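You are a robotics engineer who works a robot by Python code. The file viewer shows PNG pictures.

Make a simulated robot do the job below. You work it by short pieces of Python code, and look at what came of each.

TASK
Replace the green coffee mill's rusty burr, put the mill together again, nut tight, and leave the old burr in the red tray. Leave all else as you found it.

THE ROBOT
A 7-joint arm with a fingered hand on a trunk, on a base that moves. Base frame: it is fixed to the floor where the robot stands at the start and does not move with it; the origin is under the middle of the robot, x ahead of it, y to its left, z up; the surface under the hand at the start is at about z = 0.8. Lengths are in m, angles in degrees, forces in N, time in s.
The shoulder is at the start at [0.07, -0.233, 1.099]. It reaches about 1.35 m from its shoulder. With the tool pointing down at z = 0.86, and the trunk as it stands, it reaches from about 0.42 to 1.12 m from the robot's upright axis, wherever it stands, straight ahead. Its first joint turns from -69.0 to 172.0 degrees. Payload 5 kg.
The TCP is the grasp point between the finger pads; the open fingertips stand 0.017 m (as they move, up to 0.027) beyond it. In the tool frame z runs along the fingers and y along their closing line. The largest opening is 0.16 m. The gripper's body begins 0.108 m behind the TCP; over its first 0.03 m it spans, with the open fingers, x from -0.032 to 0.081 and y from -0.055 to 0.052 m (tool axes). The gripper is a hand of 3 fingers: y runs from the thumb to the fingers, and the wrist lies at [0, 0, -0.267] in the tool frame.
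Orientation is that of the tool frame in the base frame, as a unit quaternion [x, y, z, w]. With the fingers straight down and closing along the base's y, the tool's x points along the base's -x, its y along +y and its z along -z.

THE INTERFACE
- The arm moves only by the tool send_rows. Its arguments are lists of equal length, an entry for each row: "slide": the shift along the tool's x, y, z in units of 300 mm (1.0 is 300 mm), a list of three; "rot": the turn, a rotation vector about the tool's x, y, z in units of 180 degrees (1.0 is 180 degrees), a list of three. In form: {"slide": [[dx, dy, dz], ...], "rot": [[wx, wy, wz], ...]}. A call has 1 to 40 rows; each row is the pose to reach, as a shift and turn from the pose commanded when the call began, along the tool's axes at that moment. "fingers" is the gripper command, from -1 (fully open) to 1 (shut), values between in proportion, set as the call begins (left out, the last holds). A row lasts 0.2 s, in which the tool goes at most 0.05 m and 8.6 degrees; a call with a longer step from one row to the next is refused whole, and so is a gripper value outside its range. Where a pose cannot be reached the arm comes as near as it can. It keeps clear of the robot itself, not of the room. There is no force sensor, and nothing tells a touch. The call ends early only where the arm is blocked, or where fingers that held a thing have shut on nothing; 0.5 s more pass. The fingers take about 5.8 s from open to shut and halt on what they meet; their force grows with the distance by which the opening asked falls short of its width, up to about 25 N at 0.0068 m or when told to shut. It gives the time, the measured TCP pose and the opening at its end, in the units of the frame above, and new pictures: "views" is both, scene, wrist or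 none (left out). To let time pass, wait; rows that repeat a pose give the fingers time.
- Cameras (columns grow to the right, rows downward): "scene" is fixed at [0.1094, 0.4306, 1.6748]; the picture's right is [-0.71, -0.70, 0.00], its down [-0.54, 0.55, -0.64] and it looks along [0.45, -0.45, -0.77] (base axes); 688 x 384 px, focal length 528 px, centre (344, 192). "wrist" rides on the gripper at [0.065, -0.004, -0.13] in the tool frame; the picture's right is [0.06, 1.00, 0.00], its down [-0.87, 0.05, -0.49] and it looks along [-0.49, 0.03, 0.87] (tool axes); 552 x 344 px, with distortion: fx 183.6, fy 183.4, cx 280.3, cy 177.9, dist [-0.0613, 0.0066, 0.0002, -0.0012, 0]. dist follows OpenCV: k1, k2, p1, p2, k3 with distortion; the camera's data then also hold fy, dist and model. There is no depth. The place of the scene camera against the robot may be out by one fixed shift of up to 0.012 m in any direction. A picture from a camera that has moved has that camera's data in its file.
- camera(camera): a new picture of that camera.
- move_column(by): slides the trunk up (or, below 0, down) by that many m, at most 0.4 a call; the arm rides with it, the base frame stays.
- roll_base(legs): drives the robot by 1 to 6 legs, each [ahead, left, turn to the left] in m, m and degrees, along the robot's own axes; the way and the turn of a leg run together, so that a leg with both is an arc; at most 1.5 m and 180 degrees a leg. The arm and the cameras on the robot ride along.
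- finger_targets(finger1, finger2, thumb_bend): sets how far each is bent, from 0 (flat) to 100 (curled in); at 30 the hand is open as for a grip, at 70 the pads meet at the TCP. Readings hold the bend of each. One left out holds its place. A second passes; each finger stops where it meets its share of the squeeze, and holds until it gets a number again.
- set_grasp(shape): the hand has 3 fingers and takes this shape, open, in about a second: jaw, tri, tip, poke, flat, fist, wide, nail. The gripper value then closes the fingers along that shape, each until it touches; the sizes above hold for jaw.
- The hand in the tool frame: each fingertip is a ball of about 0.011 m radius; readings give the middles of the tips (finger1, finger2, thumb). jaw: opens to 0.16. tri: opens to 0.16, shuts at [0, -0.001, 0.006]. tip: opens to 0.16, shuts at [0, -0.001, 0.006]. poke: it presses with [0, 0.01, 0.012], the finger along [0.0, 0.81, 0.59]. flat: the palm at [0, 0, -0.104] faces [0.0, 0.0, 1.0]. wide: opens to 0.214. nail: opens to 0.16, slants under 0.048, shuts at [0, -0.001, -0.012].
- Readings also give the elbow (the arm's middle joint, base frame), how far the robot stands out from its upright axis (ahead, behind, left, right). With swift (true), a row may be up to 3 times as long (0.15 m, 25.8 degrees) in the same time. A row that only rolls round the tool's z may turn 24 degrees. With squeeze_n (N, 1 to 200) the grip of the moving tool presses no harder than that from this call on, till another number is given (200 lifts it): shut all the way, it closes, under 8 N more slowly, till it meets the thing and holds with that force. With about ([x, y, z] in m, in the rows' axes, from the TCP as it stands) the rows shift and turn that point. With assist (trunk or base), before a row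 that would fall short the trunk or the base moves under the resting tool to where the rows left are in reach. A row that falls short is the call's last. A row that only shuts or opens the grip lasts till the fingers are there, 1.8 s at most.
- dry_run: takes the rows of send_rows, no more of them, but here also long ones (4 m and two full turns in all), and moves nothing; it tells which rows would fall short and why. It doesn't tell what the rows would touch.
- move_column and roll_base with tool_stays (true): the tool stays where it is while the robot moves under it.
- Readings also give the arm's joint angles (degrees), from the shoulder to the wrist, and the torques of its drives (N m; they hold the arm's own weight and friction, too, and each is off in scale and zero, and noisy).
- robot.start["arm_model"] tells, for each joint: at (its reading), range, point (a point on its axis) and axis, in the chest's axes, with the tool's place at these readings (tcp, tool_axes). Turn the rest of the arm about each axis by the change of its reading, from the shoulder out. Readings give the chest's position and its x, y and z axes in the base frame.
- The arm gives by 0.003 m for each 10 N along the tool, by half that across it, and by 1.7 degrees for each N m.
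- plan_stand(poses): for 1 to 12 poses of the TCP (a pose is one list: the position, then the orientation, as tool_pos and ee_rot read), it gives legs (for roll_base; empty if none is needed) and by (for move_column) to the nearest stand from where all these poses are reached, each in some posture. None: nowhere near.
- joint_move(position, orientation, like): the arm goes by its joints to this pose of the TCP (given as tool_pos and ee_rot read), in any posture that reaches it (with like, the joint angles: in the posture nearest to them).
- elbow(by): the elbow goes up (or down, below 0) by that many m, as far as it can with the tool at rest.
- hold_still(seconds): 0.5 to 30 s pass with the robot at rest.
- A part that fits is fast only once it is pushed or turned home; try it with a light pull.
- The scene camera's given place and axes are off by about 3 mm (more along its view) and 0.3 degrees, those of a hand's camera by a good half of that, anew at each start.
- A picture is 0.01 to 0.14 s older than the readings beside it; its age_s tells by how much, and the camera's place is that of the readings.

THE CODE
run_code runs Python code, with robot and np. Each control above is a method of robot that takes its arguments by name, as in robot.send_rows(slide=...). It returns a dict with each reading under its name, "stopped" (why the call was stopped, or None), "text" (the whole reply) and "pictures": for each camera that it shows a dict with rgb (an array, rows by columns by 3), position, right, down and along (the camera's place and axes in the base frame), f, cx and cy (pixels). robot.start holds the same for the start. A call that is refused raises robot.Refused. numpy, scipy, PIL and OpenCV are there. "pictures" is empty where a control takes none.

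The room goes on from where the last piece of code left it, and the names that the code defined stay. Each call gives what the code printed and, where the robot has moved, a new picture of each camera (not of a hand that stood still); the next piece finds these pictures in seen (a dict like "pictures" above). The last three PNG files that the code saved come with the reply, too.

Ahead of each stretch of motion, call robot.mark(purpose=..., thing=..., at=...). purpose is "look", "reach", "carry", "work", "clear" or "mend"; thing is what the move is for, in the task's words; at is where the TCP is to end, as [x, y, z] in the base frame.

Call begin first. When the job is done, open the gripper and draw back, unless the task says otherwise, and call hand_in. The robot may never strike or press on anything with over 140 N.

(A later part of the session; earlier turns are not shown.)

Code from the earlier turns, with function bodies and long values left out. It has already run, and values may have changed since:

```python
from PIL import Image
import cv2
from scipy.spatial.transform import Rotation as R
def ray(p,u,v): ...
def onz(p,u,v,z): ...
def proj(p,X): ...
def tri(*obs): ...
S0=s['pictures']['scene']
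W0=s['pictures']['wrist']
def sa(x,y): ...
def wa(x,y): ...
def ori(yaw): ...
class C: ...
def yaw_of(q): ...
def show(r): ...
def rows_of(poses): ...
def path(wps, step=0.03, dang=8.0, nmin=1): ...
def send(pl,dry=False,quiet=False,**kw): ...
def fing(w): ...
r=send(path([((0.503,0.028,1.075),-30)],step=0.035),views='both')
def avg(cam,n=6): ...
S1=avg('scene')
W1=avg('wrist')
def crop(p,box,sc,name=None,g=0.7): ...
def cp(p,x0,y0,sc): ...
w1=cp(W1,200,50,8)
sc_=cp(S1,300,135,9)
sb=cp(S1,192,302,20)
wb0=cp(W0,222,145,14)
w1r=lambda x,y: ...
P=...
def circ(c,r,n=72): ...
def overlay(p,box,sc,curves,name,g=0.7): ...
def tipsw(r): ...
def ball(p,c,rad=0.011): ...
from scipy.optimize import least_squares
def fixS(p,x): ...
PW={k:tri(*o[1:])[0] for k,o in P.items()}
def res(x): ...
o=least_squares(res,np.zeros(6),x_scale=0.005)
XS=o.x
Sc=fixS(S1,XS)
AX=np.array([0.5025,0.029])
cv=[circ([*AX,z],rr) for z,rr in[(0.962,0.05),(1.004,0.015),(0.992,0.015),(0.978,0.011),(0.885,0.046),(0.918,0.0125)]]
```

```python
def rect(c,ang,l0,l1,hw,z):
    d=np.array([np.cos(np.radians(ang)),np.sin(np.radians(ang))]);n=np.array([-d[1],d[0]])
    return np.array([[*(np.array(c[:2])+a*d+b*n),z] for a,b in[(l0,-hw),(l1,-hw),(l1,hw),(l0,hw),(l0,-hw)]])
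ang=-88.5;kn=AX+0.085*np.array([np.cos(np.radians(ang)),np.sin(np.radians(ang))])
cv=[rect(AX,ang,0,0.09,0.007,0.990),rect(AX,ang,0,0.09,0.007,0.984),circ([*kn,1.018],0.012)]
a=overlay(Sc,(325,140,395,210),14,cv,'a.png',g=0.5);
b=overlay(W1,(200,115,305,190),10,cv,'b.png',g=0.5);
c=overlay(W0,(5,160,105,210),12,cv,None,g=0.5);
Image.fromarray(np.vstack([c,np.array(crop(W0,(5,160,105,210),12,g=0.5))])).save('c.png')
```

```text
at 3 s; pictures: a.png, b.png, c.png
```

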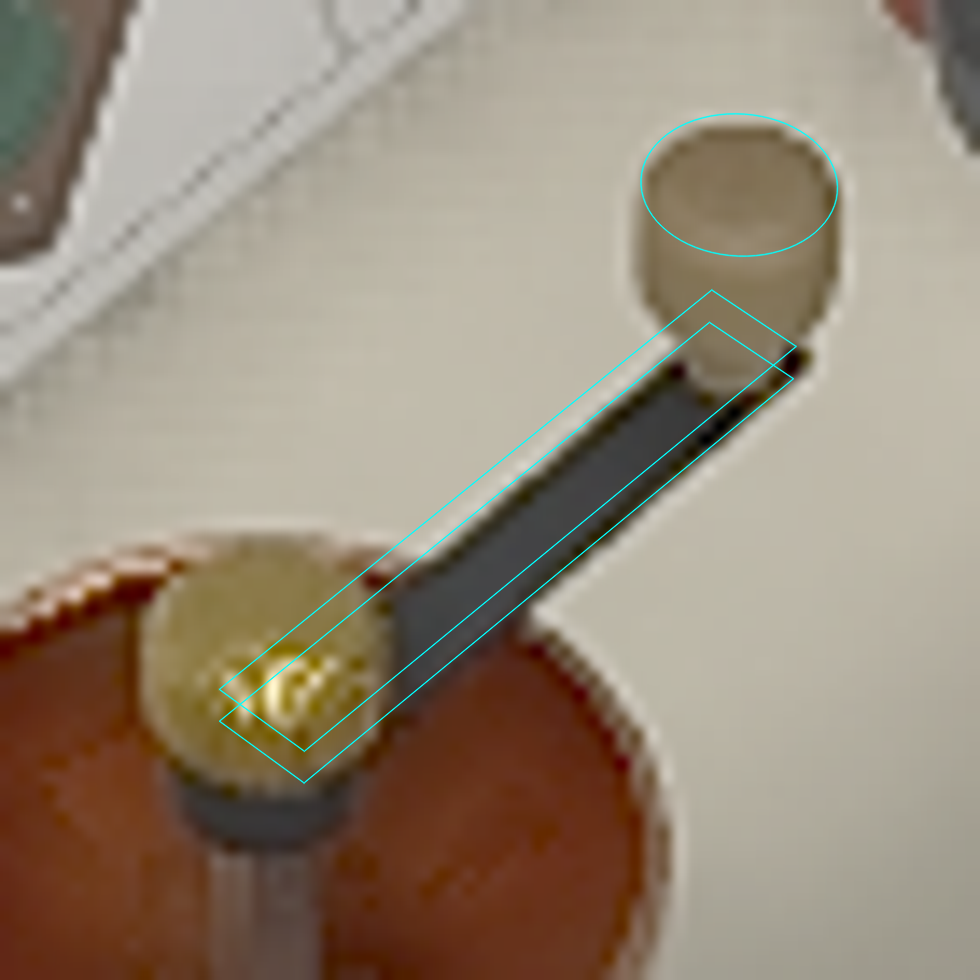

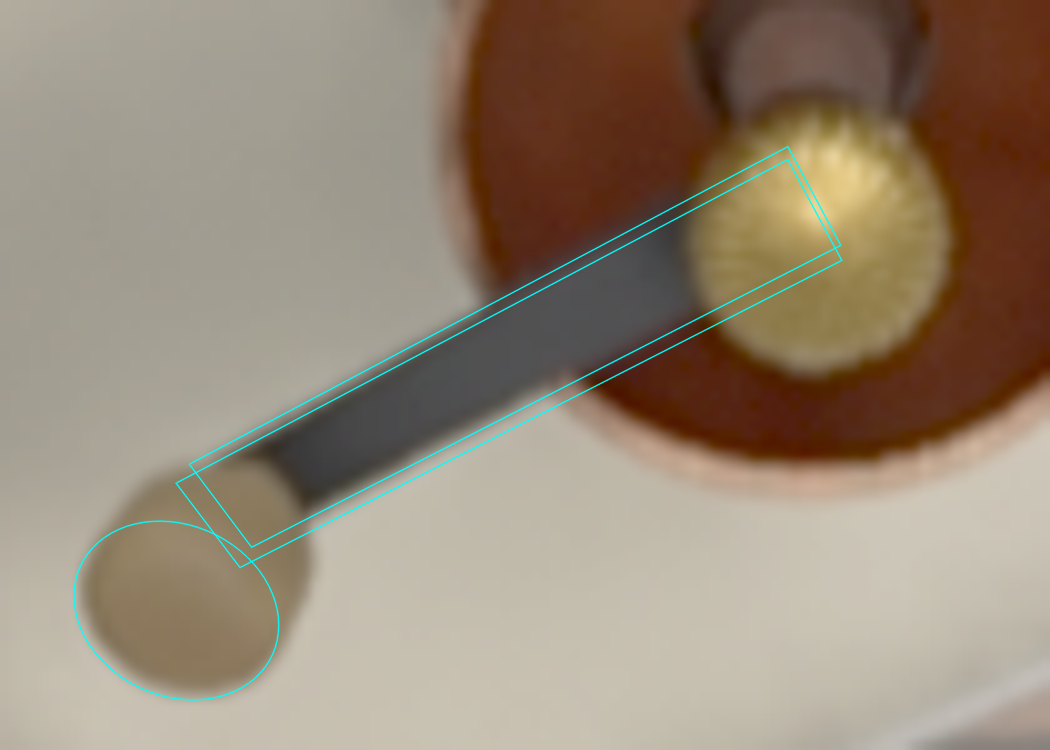

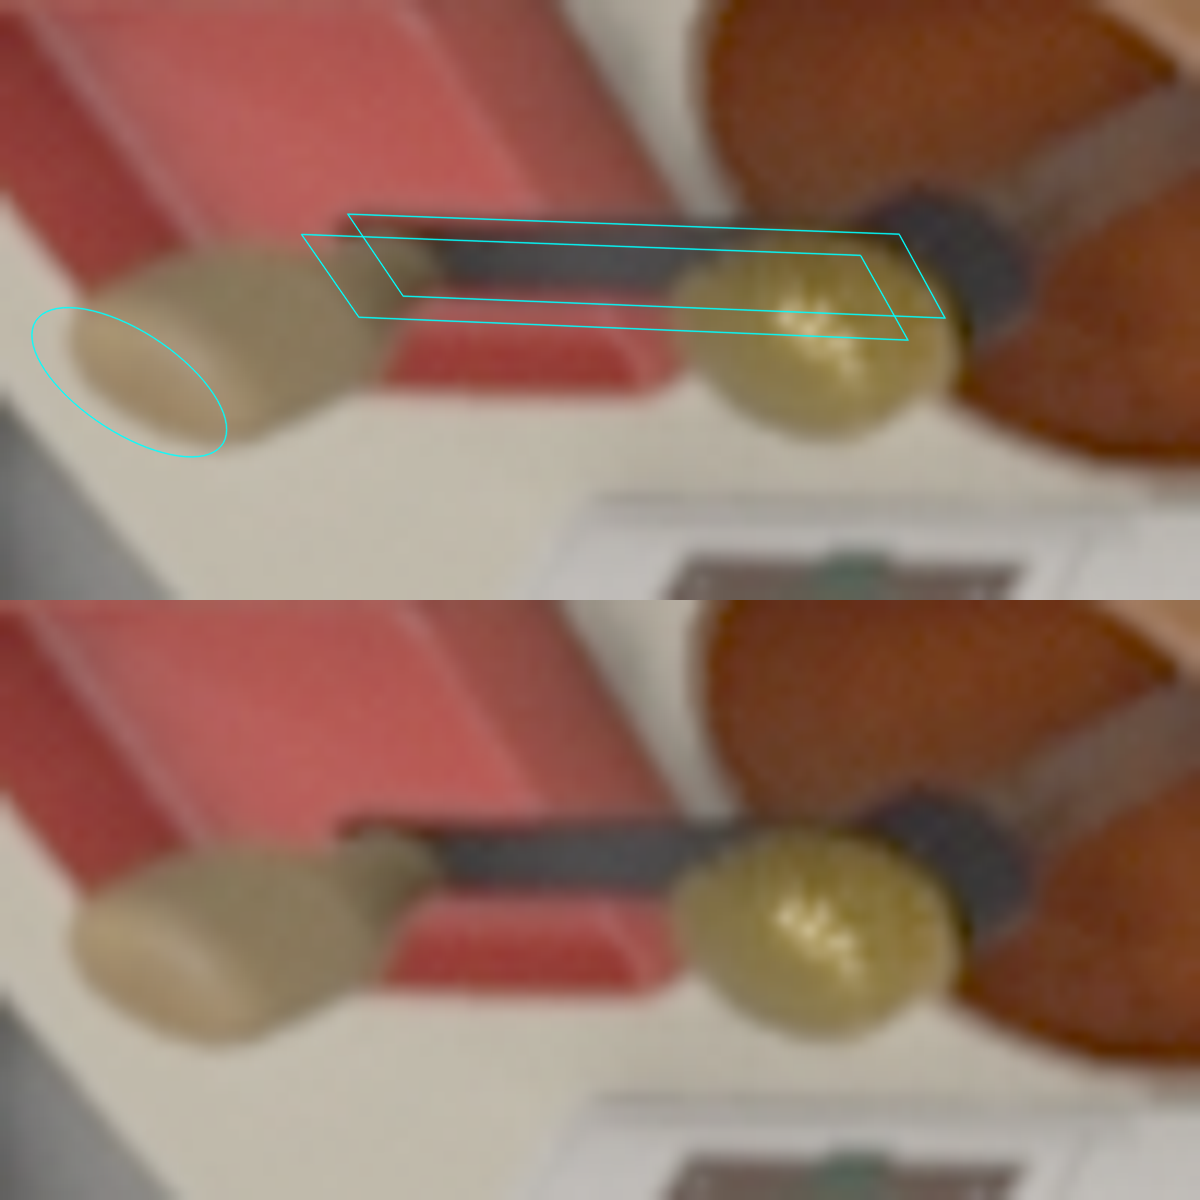

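```python
LOG=[]
def pics(r,tag):
    S=fixS(r['pictures']['scene'],XS) if 'scene' in r['pictures'] else None
    W=r['pictures'].get('wrist');LOG.append((tag,r));return S,W
robot.mark(purpose="reach",thing="the mill's nut",at=[0.5025,0.029,1.008])
r=send(path([((*AX,1.04),-60)],step=0.01,dang=4),fingers=fing(0.055),views='both')
S2,W2=pics(r,'above nut')
overlay(S2,(290,110,410,250),7,[ball(S2,c) for c in tipsw(r)],'a.png');
overlay(W2,(170,60,390,280),5,[ball(W2,c) for c in tipsw(r)]+[circ([*AX,1.0],0.015),circ([*AX,0.964],0.05)],'b.png');
```

```text
t 4.8 stop None pos [0.5037, 0.0296, 1.0391] err [ 1.2  0.6 -0.9] ypr [-6.01e+01 -1.00e-01 -6.00e-02] cyaw -60.0 w 0.0551 
   q [135.2, 21.1, -99.2, 126.0, -69.8, 37.8, 168.3] tq [35.37, 0.35, 11.38, -10.3, 0.24, 0.08, -0.28] 
   tips [[0.0149, 0.0343, 0.0051], [-0.0152, 0.0342, 0.0056], [0.0, -0.0409, 0.0047]] [59.0, 59.0, 55.0] chest [0.003, -0.0025, 1.0982] elbow [0.4527, -0.3973, 1.4761]
at 5 s; pictures: scene, wrist, a.png, b.png
```

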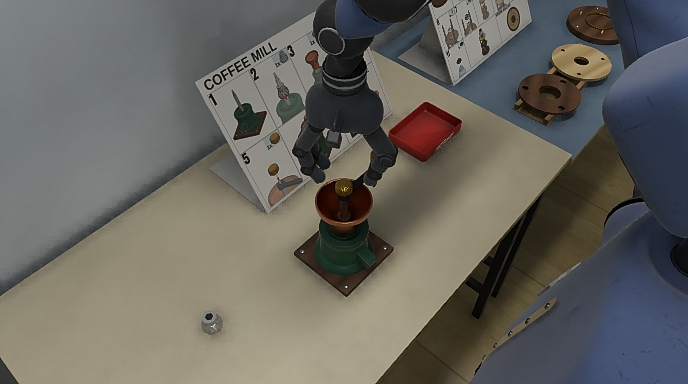

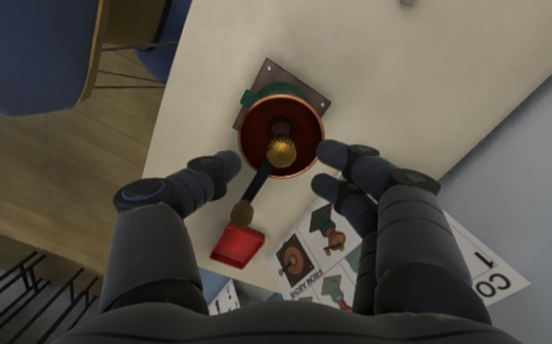

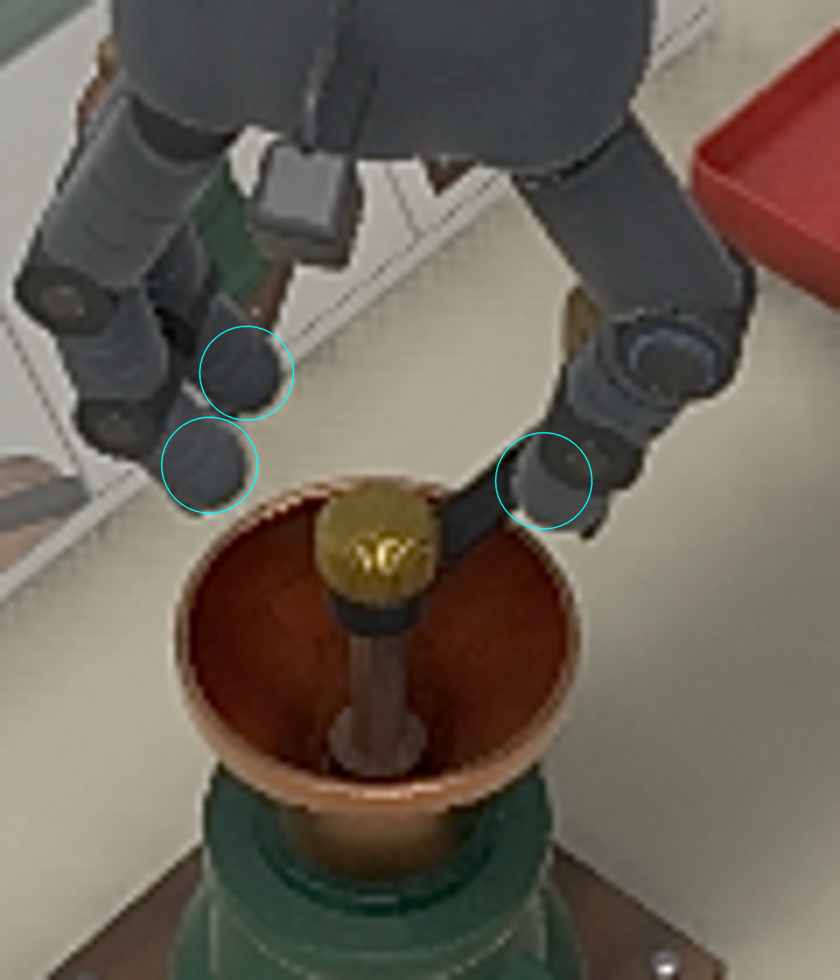

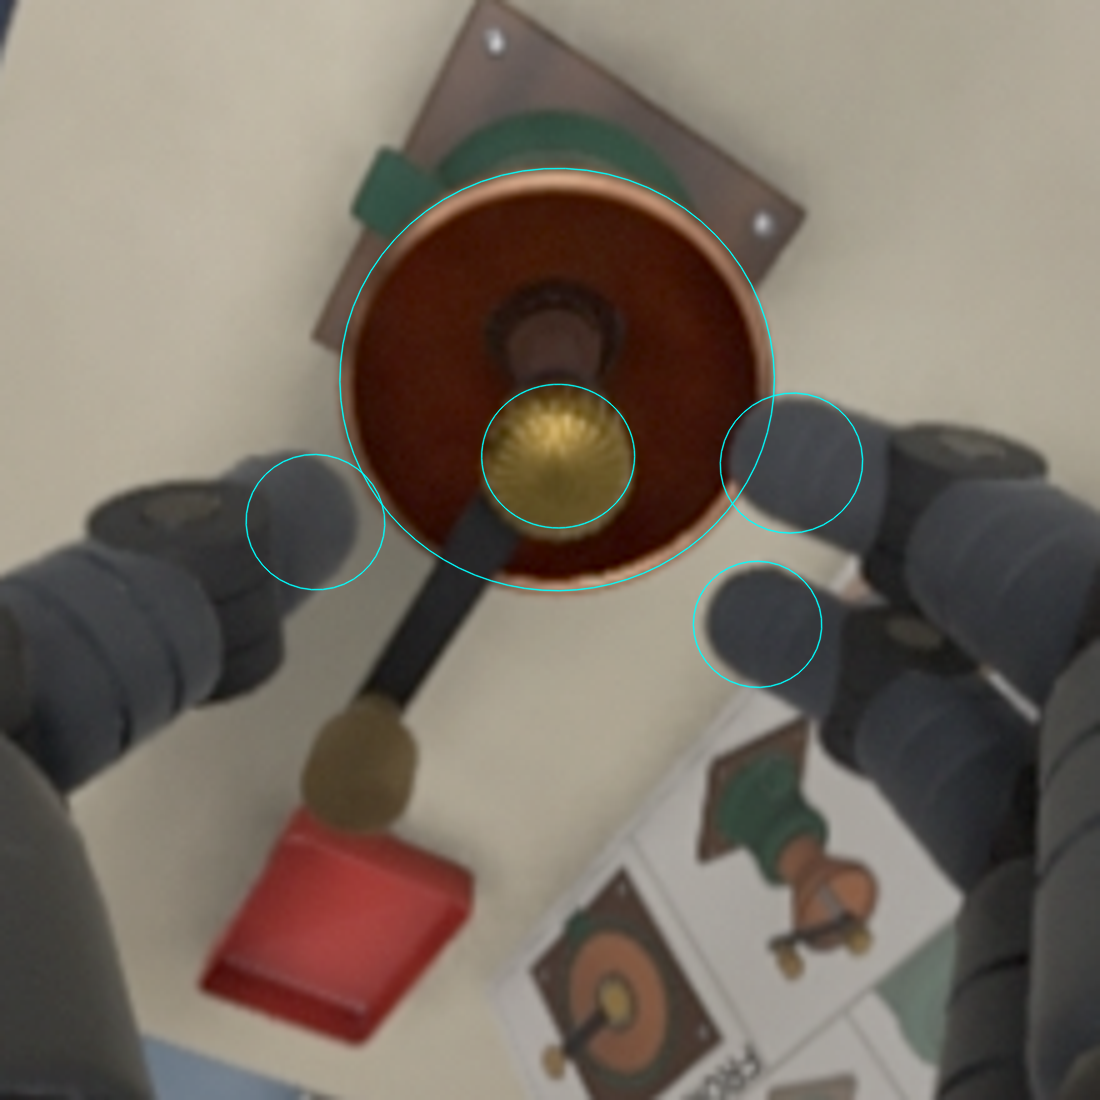

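```python
def look(n=3):
    return fixS(avg('scene',n),XS),avg('wrist',n)
S2,W2=look()
rr=robot.camera(camera='wrist');print(rr['text'])
overlay(S2,(290,110,410,250),7,[ball(S2,c) for c in tipsw(r)],'a.png');
crop(W2,(210,55,350,235),6,'b.png')
crop(W2,(190,120,370,220),6,'c.png')
```

```text
taken
at 5 s; pictures: a.png, b.png, c.png
```

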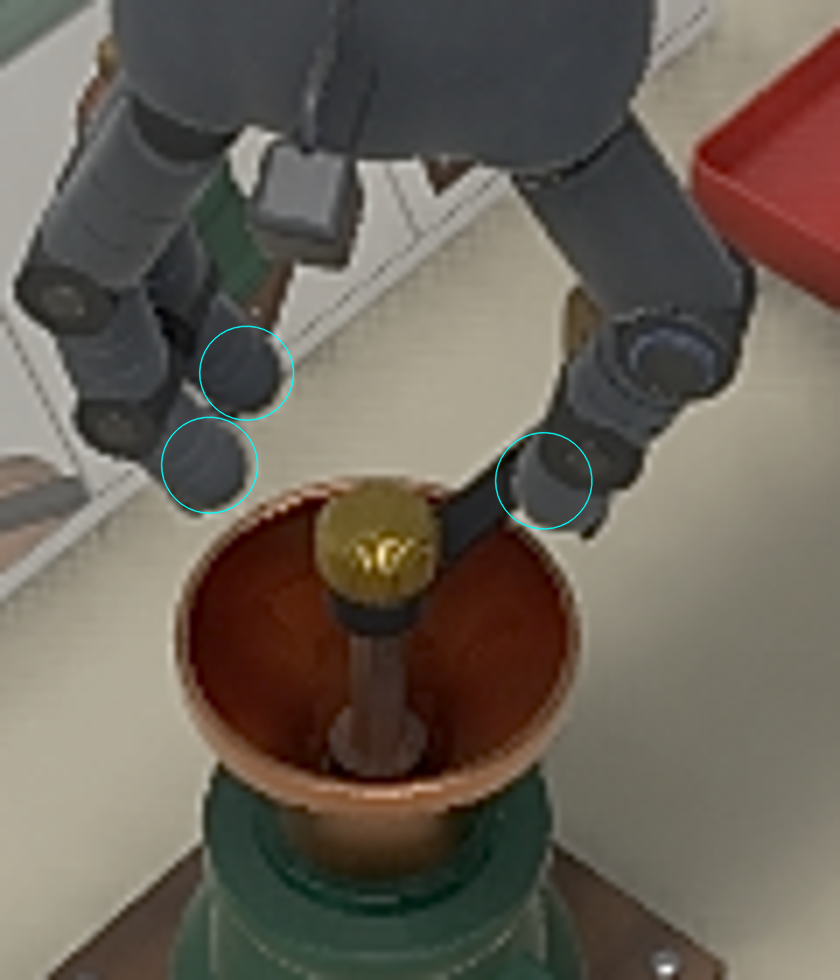

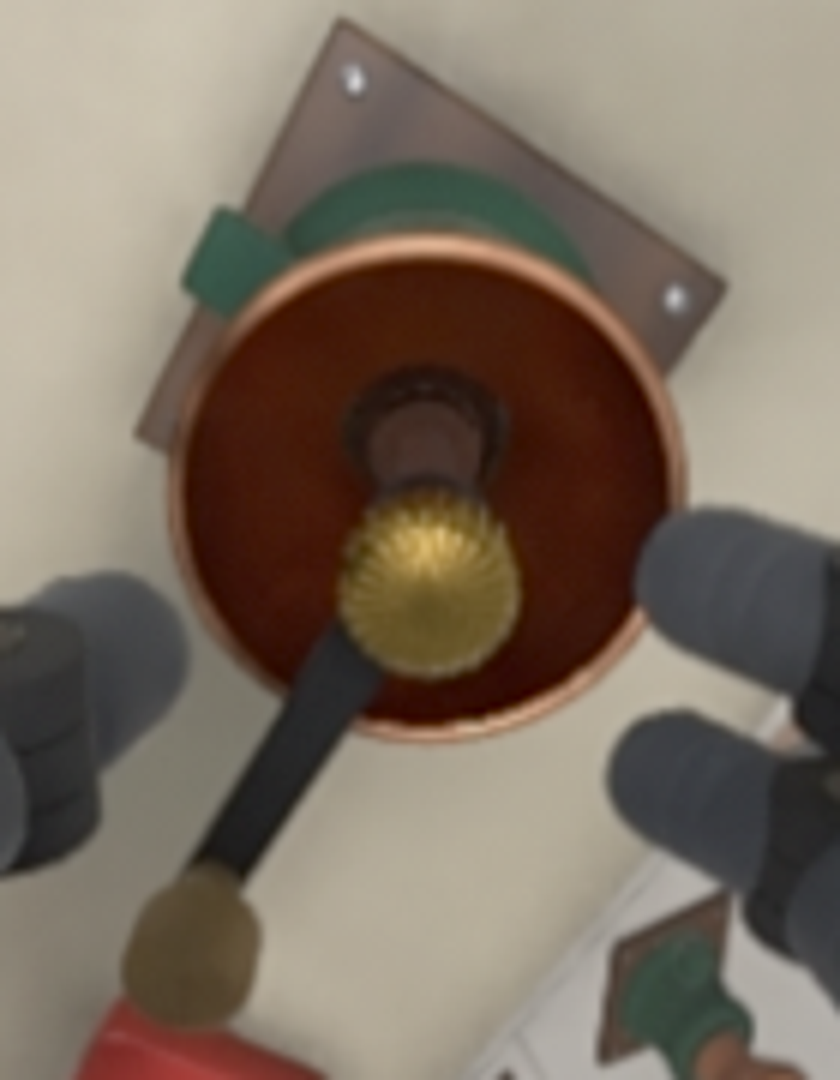

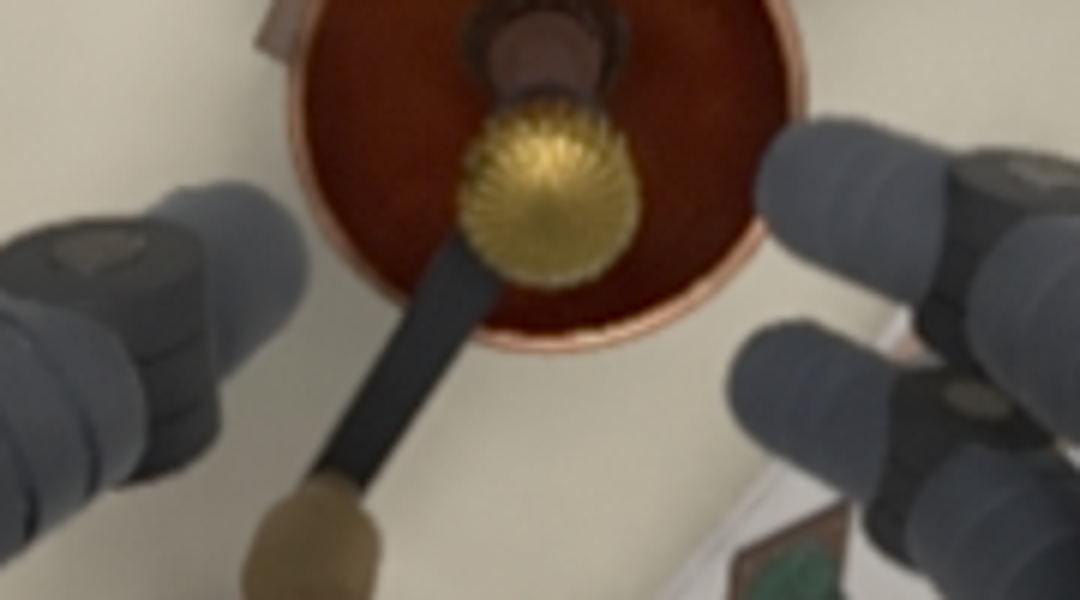

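```python
def fixW(p,x,e=None):
    q=dict(p);M=np.stack([p['right'],p['down'],p['along']],1)
    q['position']=np.array(p['position'])+M@x[:3];M=M@R.from_rotvec(x[3:6]).as_matrix()
    if e is not None:
        Re=R.from_rotvec(e[3:]);c=q['position']+0.145*M[:,2]
        q['position']=c+Re.apply(q['position']-c)+e[:3];M=Re.as_matrix()@M
    q['right'],q['down'],q['along']=M.T
    return q
OBS=[] # (name, viewname,u,v)
VIEWS={'S':S0,'W0':W0,'W1':W1,'W2':W2}
for k,o in P.items():
    if k=='knob':continue
    for vn,(p,u,v) in zip(['S','W0','W1'],o): OBS.append((k,vn,u,v))
def add(vn,f,**kw):
    for k,xy in kw.items(): OBS.append((k,vn,*f(*xy)[1:]))
add('W2',cp(W2,210,55,6),sNL=(353,79),sFL=(676,297),nut=(429,584),cNL=(341,17),cFL=(727,287),cNR=(135,437))
add('W1',w1,cNL=(755,72),cFL=(990,593),cNR=(271,383))
add('W0',cp(W0,0,110,7),cNL=(1152,66),cNR=(757,70))
add('S',cp(S0,290,135,7),sFL=(87,815),cNL=(396,1116),cFL=(28,822),cNR=(726,792))
def BA():
    global XS,XW,PT,EV
    names=sorted({o[0] for o in OBS});wv=[v for v in VIEWS if v!='S']
    X0=[tri(*[(VIEWS[o[1]],o[2],o[3]) for o in OBS if o[0]==n])[0] for n in names]
    def cams(x):
        c={'S':fixS(S0,x[:6])}
        for i,v in enumerate(wv): c[v]=fixW(VIEWS[v],x[6:12],x[12+6*i:18+6*i])
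        return c
    n0=12+6*len(wv)
    sig=np.array([.007]*3+[.005]*3+[.0018]*3+[.003]*3+([.0005]*3+[.002]*3)*len(wv))
    def res(x):
        c=cams(x);Xs=x[n0:].reshape(-1,3)
        return np.concatenate([(proj(c[v],Xs[names.index(n)])[0]-[a,b])/(0.6 if n=='nut' else 0.3) for n,v,a,b in OBS]+[x[:n0]/sig])
    o=least_squares(res,np.concatenate([np.zeros(n0),np.ravel(X0)]),x_scale=0.003)
    XS=o.x[:6];XW=o.x[6:12];PT=dict(zip(names,o.x[n0:].reshape(-1,3)));EV=cams(o.x)
    sd=np.sqrt(np.diag(np.linalg.inv(o.jac.T@o.jac)))
    print('XS',(XS*1e3).round(1),'XW',(XW*1e3).round(1),(sd[6:12]*1e3).round(1),'rms',np.sqrt(np.mean(o.fun[:2*len(OBS)]**2)).round(2))
    for i,n in enumerate(names): print(n,PT[n].round(4),(sd[n0+3*i:n0+3*i+3]*1e3).round(1))
    for i,ob in enumerate(OBS):
        if np.abs(o.fun[2*i:2*i+2]).max()>2: print('outlier',ob,o.fun[2*i:2*i+2])
    for i,v in enumerate(wv): print(v,(o.x[12+6*i:18+6*i]*1e3).round(1))
BA()
print((PT['sFL']+PT['sNR'])/2,(PT['cFL']+PT['cNR'])/2)
```

```text
XS [-4.   1.  -2.3 -1.2  2.2  0.7] XW [ 0.  -0.2 -0.3 -0.3  0.7  0.7] [1.2 1.3 1.6 2.5 2.4 2.2] rms 0.74
burr [0.5611 0.3001 0.8325] [1.8 1.6 2.7]
cFL [0.5679 0.1002 0.8085] [1.8 1.3 3.2]
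cNL [0.4306 0.0945 0.8082] [1.3 1.1 2.8]
cNR [ 0.4368 -0.0433  0.8094] [1.3 1.4 3.2]
nut [0.5027 0.0291 1.    ] [1.4 1.3 2.5]
sFL [0.5558 0.0886 0.8121] [1.9 1.3 3.4]
sNL [0.4424 0.0833 0.812 ] [1.3 1.1 2.8]
sNR [ 0.4481 -0.0299  0.8131] [1.4 1.4 3.2]
outlier ('cNL', 'W0', 164.07142857142858, 118.92857142857143) [-2.58409447  0.62894777]
outlier ('cNL', 'S', 346.07142857142856, 293.92857142857144) [-0.47244447  2.5556343 ]
W0 [ 0.  -0.   0.1 -0.2  0.3  1. ]
W1 [-0.1 -0.  -0.   0.4  0.1 -2. ]
W2 [ 0.1  0.  -0.1 -0.5 -0.7  0.9]
[0.50193275 0.02931189 0.81263064] [0.50232458 0.02844424 0.80896623]
at 5 s; pictures: none, as the robot has not moved
```

```python
def pics(r,tag):
    S=fixS(r['pictures']['scene'],XS) if 'scene' in r['pictures'] else None
    W=fixW(r['pictures']['wrist'],XW) if 'wrist' in r['pictures'] else None
    LOG.append((tag,r));return S,W
def look(n=3):
    return fixS(avg('scene',n),XS),fixW(avg('wrist',n),XW)
def hold(n=1,**kw): return send([(C.p.copy(),C.yaw)]*n,**kw)
r=send(path([((*AX,1.005),None)],step=0.012),fingers=fing(0.042))
r=hold(1,fingers=1.0,views='both')
S3,W3=pics(r,'nut gripped')
overlay(S3,(290,130,410,250),8,[ball(S3,c) for c in tipsw(r)],'a.png');
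overlay(W3,(190,100,370,250),6,[ball(W3,c) for c in tipsw(r)]+[circ([*AX,1.0],0.015)],'b.png');
```

```text
t 6.5 stop None pos [0.504, 0.0301, 1.0057] err [1.5 1.1 0.7] ypr [-60.1   0.   -0. ] cyaw -60.0 w 0.0431 
   q [133.0, 20.7, -100.5, 127.6, -68.3, 34.4, 170.0] tq [36.43, -0.36, 11.8, -9.32, 0.3, 0.18, 0.05] 
   tips [[0.0147, 0.0324, 0.0057], [-0.0151, 0.0318, 0.0065], [0.0003, -0.0332, 0.0044]] [60.0, 60.0, 59.0] chest [0.0032, -0.0029, 1.0977] elbow [0.469, -0.3994, 1.4604]
t 8.8 stop None pos [0.5022, 0.0299, 1.0044] err [-0.3  0.9 -0.6] ypr [-6.01e+01 -6.00e-02  1.00e-01] cyaw -60.0 w 0.0187 
   q [132.9, 20.6, -100.5, 127.6, -68.2, 34.3, 170.1] tq [36.84, 0.43, 11.67, -9.95, 0.01, -0.13, 0.01] 
   tips [[0.0146, 0.0146, 0.005], [-0.0149, 0.0174, 0.0063], [-0.0006, -0.0221, 0.0039]] [69.0, 67.0, 64.0] chest [0.0031, -0.0028, 1.0977] elbow [0.469, -0.3994, 1.4604]
at 9 s; pictures: scene, wrist, a.png, b.png
```

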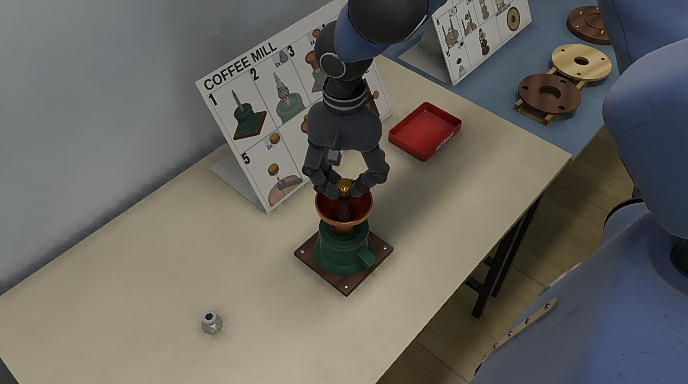

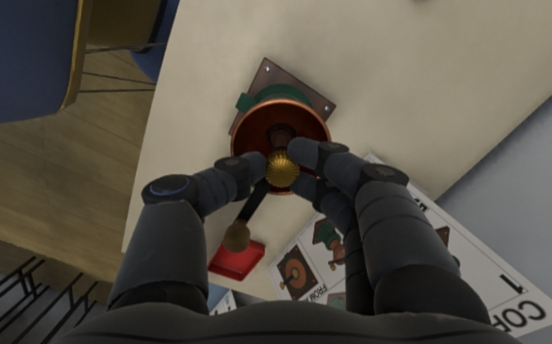

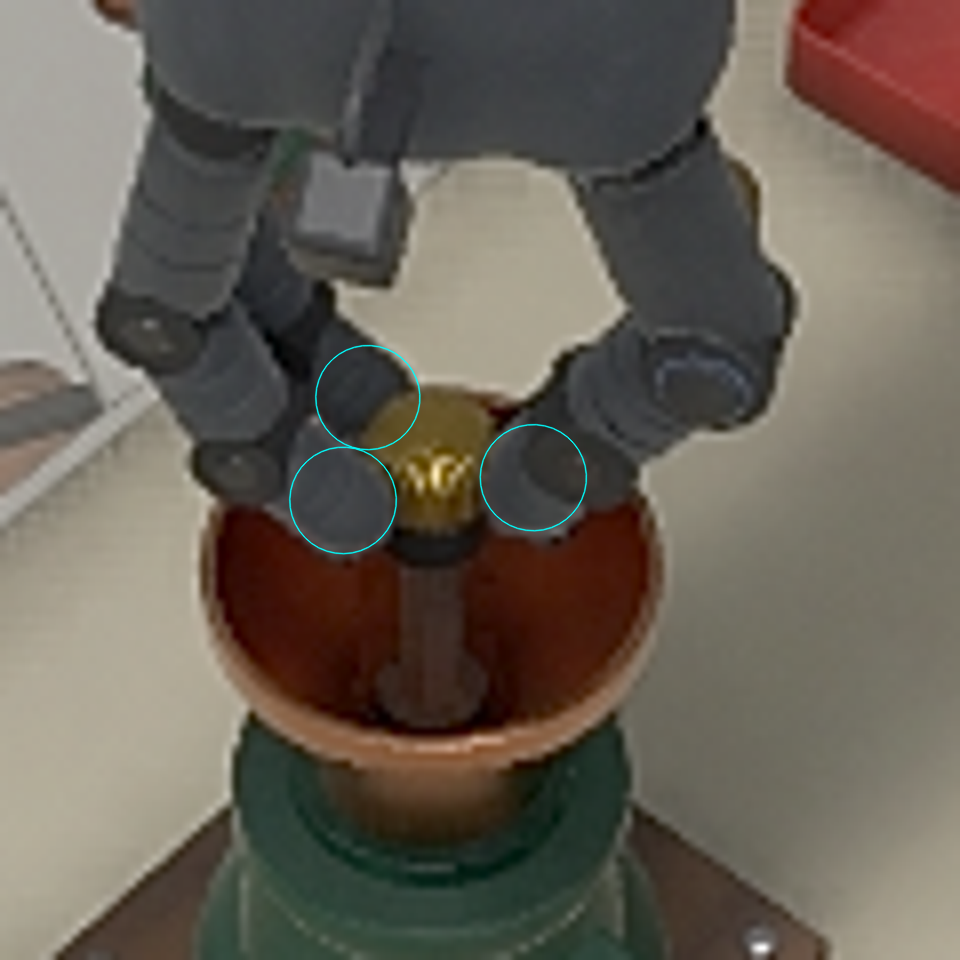

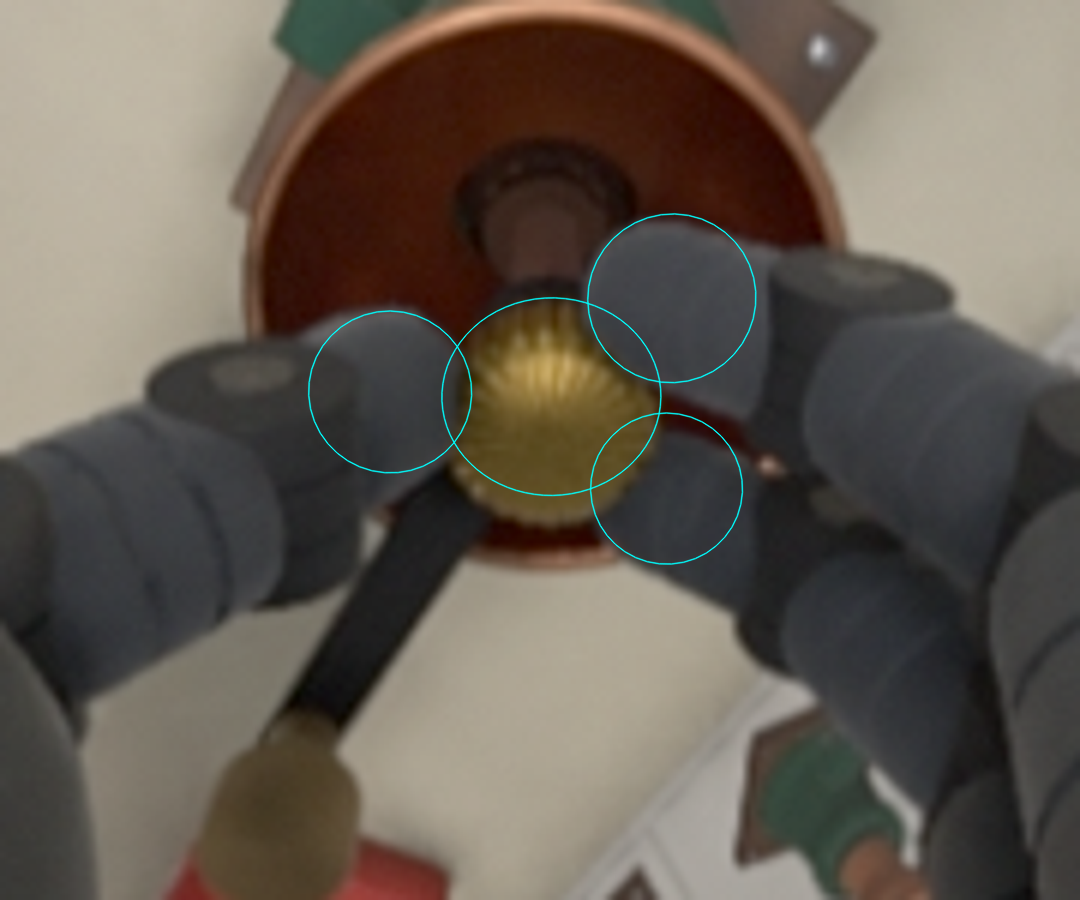

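```python
s3=cp(S3,290,130,8);w3=cp(W3,190,100,6)
def totool(X,r): return R.from_quat(r['ee_rot']).inv().apply(np.array(X)-r['tool_pos']).round(4)
for n,a,b in [('thumb mid',s3(700,380),(W3,165,186)),('thumb dist',s3(575,470),w3(250,372)),('f mid',s3(150,328),(W3,387,173)),('f dist',s3(235,465),w3(858,272))]:
    X,e=tri(a,b);print(n,totool(X,r),e)
    for ob in (a,):
        o,d=ray(*ob);ot=totool(o,r);dt=R.from_quat(r['ee_rot']).inv().apply(d);xx=0.014 if 'thumb' in n else 0.027
        print('   ',(ot+dt*(xx-ot[0])/dt[0]).round(4))
send(path([((*AX,1.0065),270)],dang=20),dry=True);
```

```text
thumb mid [ 0.0157 -0.0583 -0.0567] [0.0009, 0.0009]
    [ 0.014  -0.0577 -0.0533]
thumb dist [ 0.0128 -0.0344 -0.0187] [0.001, 0.001]
    [ 0.014  -0.0339 -0.0188]
f mid [ 0.0268  0.0499 -0.0524] [0.0009, 0.0009]
    [ 0.027   0.0495 -0.0514]
f dist [ 0.0255  0.0335 -0.0125] [0.0005, 0.0005]
    [ 0.027   0.0334 -0.0146]
would fall short: row 10, 11, 12, 13, 14, 15, 16, 17 (row 10: joint 5, 7 at its end (1 is at the shoulder); short by 0.001 m and 161.0 degrees; another posture of the arm reaches the last pose; with assist the robot looks for a place from which the rows are in reach)
fingertips at the last pose, as now bent (base frame): [[0.516, 0.045, 1.003], [0.519, 0.015, 1.002], [0.48, 0.03, 1.003]]
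at 9 s; pictures: scene, wrist
```

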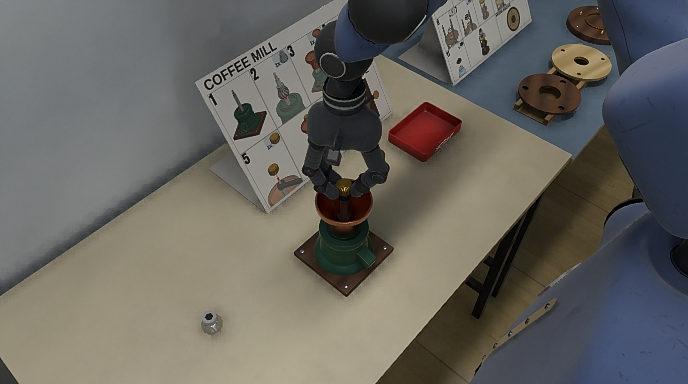

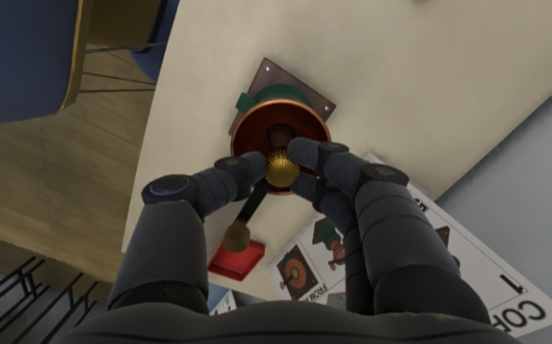

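```python
def send(pl,dry=False,quiet=False,**kw):
    sl=[(C.R.inv().apply(p-C.p)/0.3).tolist() for p,y in pl]
    ro=[[0,0,float(-(y-C.yaw)/180)] for p,y in pl]
    if dry:
        r=robot.dry_run(slide=sl,rot=ro);print(r['text']);return r
    r=robot.send_rows(slide=sl,rot=ro,**kw)
    C.p=pl[-1][0].copy();C.yaw=pl[-1][1];C.R=ori(C.yaw);C.last=r
    if not quiet or r['stopped']: show(r)
    if r['stopped']: print(r['text'])
    return r
np.set_printoptions(suppress=True)
robot.mark(purpose="work",thing="the mill's nut (unscrew)",at=[0.5025,0.029,1.006])
r=send(path([((*AX,1.0052),-30)],dang=6)+[(np.array([*AX,1.0052]),y) for y in np.arange(-15,61,15.)],views='both')
S4,W4=pics(r,'nut 120')
def std(S,W,r,extra=[]):
    overlay(S,(290,130,410,250),7,extra,'a.png');overlay(W,(190,90,370,250),5,extra,'b.png');
std(S4,W4,r,[circ([*AX,1.0],0.015)])
```

```text
t 11.6 stop None pos [0.5034, 0.0278, 1.0064] err [ 0.9 -1.2  1.2] ypr [60.16  0.14 -0.21] cyaw 60.0 w 0.0179 
   q [137.8, 19.6, -106.2, 127.8, -62.0, 35.7, 50.4] tq [35.24, -0.35, 13.94, -12.51, 2.68, -0.31, 0.09] 
   tips [[0.0151, 0.0133, 0.0053], [-0.015, 0.0162, 0.0053], [0.0003, -0.0234, 0.003]] [69.0, 67.0, 64.0] chest [0.0038, -0.0036, 1.0992] elbow [0.443, -0.3879, 1.4929]
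at 12 s; pictures: scene, wrist, a.png, b.png
```

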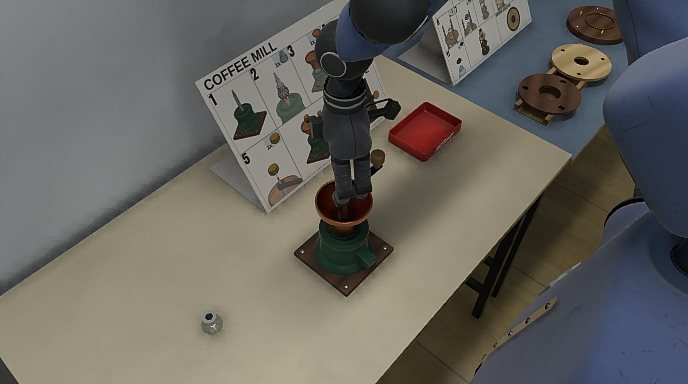

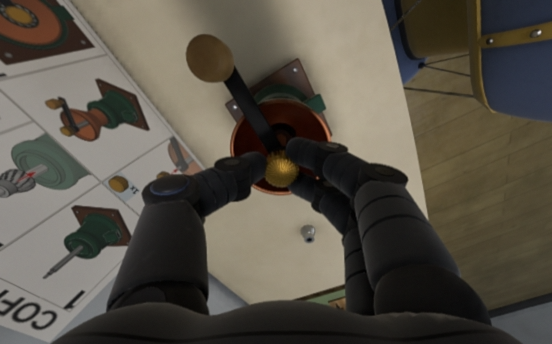

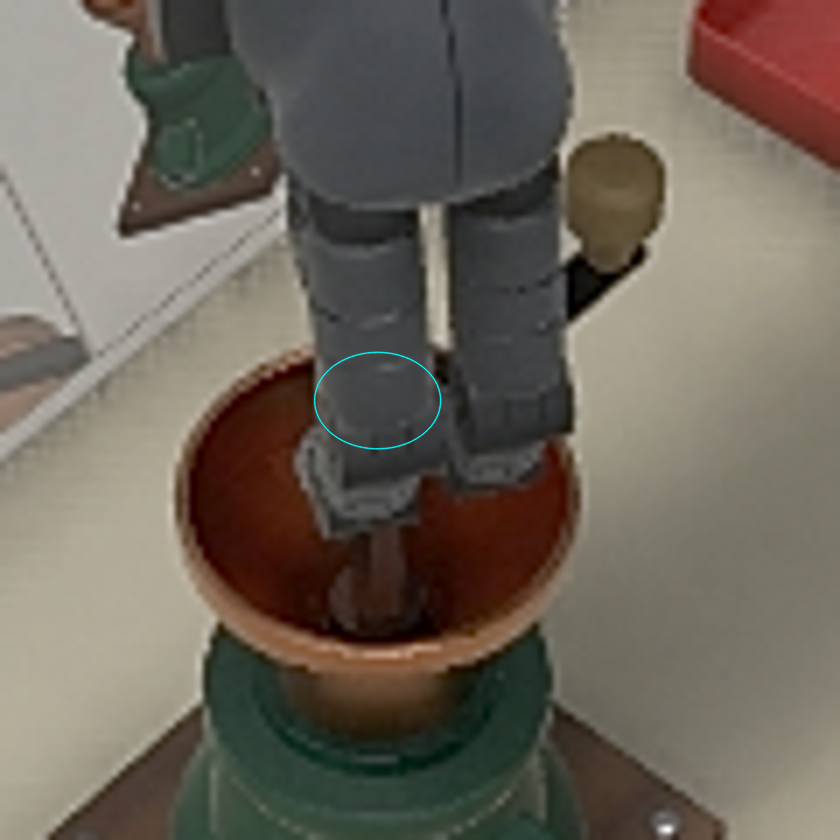

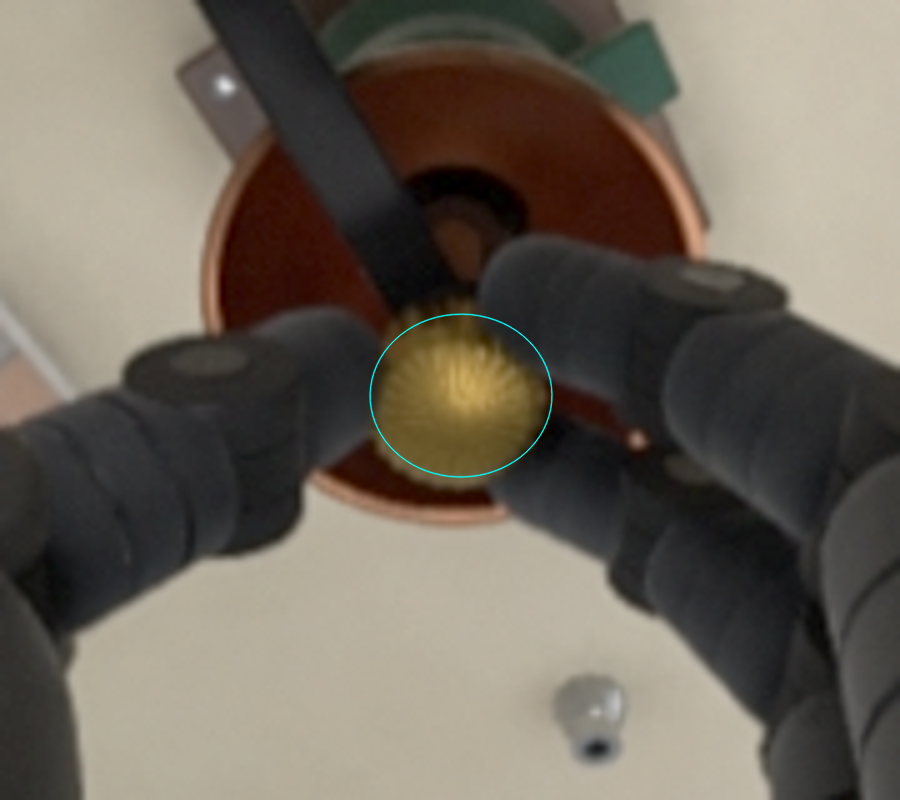

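```python
VIEWS['W3']=LOG[-2][1]['pictures']['wrist'];VIEWS['W4']=avg('wrist')
crop(VIEWS['W3'],(210,50,350,200),7,'a.png');crop(VIEWS['W4'],(210,50,350,250),6,'b.png')
```

```text
at 12 s; pictures: a.png, b.png
```

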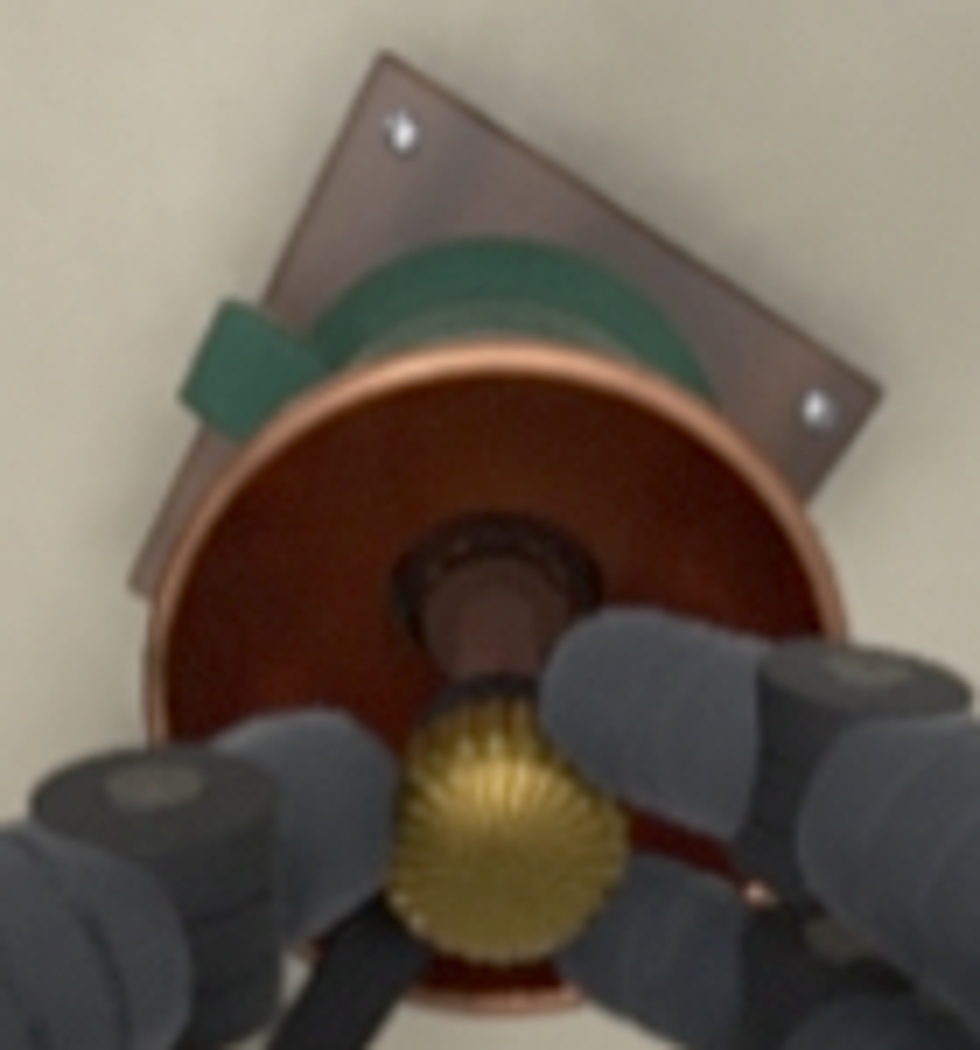

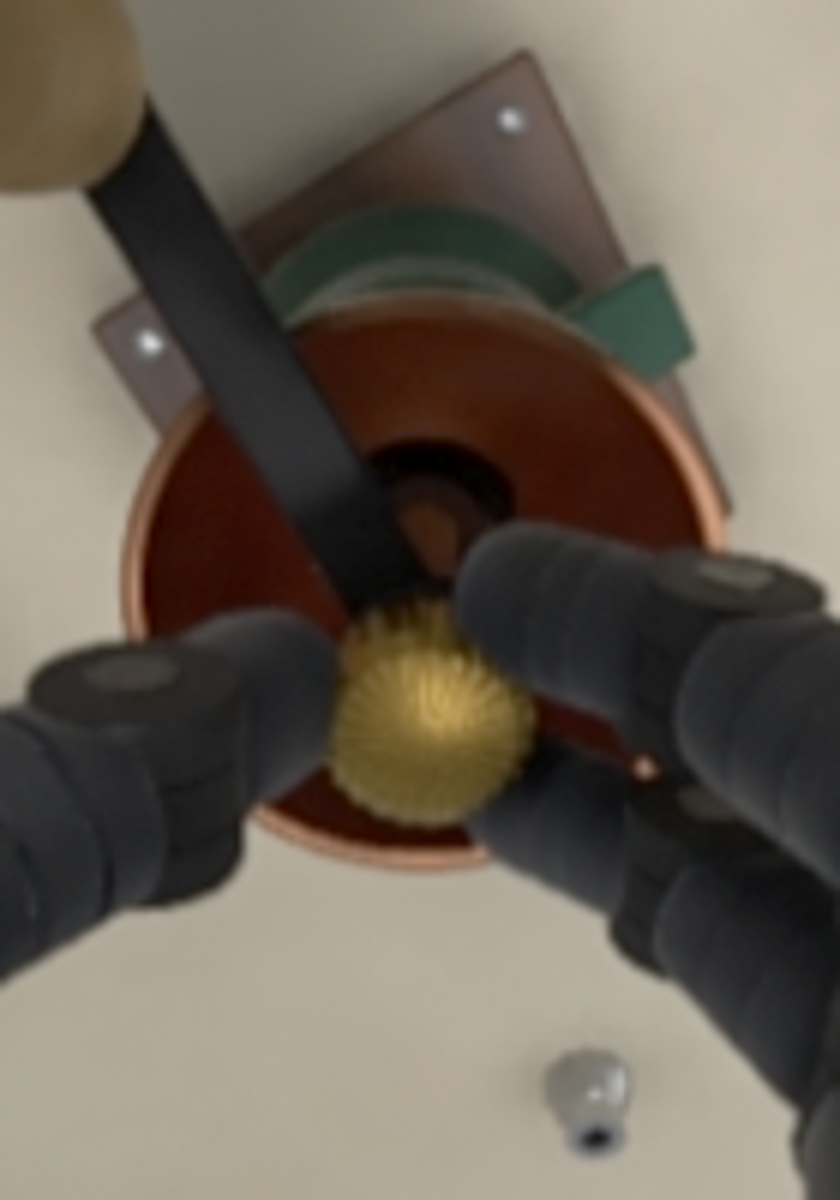

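```python
add('W3',cp(W3,210,50,7),sNL=(401,133),sFL=(816,408),cNL=(384,49),cFL=(885,392),cNR=(128,587),nut=(503,834))
add('W4',cp(W4,210,50,6),sNR=(510,119),cNR=(526,48),cNL=(734,512),burr=(594,1136))
OBS=[o for o in OBS if not(o[0]=='cNL' and o[1]=='S')]
BA()
print((PT['sFL']+PT['sNR'])/2,(PT['cFL']+PT['cNR'])/2)
print('FR',onz(EV['W4'],*cp(W4,210,50,6)(150,342)[1:],PT['sNL'][2]))
for z in (0.999,1.0,1.001):
    X=onz(EV['W4'],*cp(W4,210,50,6)(430,712)[1:],z);print(X,totool(X,r))
print(totool(PT['nut'],LOG[-2][1]))
```

```text
XS [-3.  -0.6 -1.8 -1.2  2.6  1.6] XW [ 0.5 -0.2 -0.2 -2.1 -0.7  0.8] [0.8 1.1 1.6 2.1 2.1 2.1] rms 0.55
burr [0.5623 0.2991 0.832 ] [0.9 1.  2.3]
cFL [0.5686 0.0994 0.8096] [0.9 0.6 2.8]
cNL [0.431  0.0941 0.8061] [0.6 0.5 2.4]
cNR [ 0.4378 -0.0444  0.8095] [0.6 0.7 2.6]
nut [0.5034 0.0285 1.0007] [0.7 0.8 2.4]
sFL [0.5565 0.0875 0.8129] [0.9 0.6 2.9]
sNL [0.4432 0.0823 0.8123] [0.6 0.5 2.4]
sNR [ 0.449  -0.0314  0.8129] [0.6 0.7 2.6]
W0 [ 0.  -0.1  0.1 -0.6  0.3  0.9]
W1 [ 0.1 -0.3  0.1 -0.5  0.1 -2. ]
W2 [ 0.3 -0.2  0.1 -0.5 -1.3  1.1]
W3 [-0.2  0.5 -0.3  0.3  0.2  0.1]
W4 [-0.1  0.1 -0.   0.4  0.  -0.6]
[0.50276266 0.02809334 0.81290437] [0.50320615 0.0275225  0.80956007]
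FR [ 0.56160915 -0.02609186  0.81232418]
[0.50238524 0.02888545 0.999     ] [-0.0005  0.0014  0.0074]
[0.50216995 0.02843975 1.        ] [0.     0.0014 0.0064]
[0.50195467 0.02799405 1.001     ] [0.0005 0.0013 0.0054]
[-0.0018  0.0003  0.0037]
at 12 s; pictures: none, as the robot has not moved
```

```python
AX=np.array([0.503,0.0282])
def screw(y1,z1,off=(-0.001,0),d=20):
    n=int(np.ceil(abs(y1-C.yaw)/d));out=[]
    for i in range(1,n+1):
        y=C.yaw+(y1-C.yaw)*i/n;z=C.p[2]+(z1-C.p[2])*i/n
        out.append((np.array([*AX,z])-ori(y).apply([*off,0]),y))
    return out
pl=screw(270,1.007,d=15)
send(pl,dry=True)
try: r=send(pl,views='both')
except robot.Refused as e: print(e)
S5,W5=pics(r,'nut 330')
std(S5,W5,r,[circ([*AX,1.0],0.015)])
```

```text
every row is in reach
fingertips at the last pose, as now bent (base frame): [[0.516, 0.045, 1.003], [0.519, 0.015, 1.002], [0.48, 0.03, 1.004]]
t 14.9 stop None pos [0.5034, 0.0307, 1.0059] err [ 0.4  1.5 -1.1] ypr [-89.84  -0.24   0.08] cyaw 270.0 w 0.0181 
   q [147.8, 16.0, -117.8, 128.3, -47.5, 37.5, -157.3] tq [33.72, 3.96, 10.86, -12.68, 0.66, 0.5, -0.03] 
   tips [[0.0151, 0.0133, 0.0053], [-0.0156, 0.017, 0.0055], [-0.0002, -0.0217, 0.0042]] [69.0, 67.0, 64.0] chest [0.0037, -0.0028, 1.0989] elbow [0.3774, -0.3553, 1.5544]
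at 15 s; pictures: scene, wrist, a.png, b.png
```

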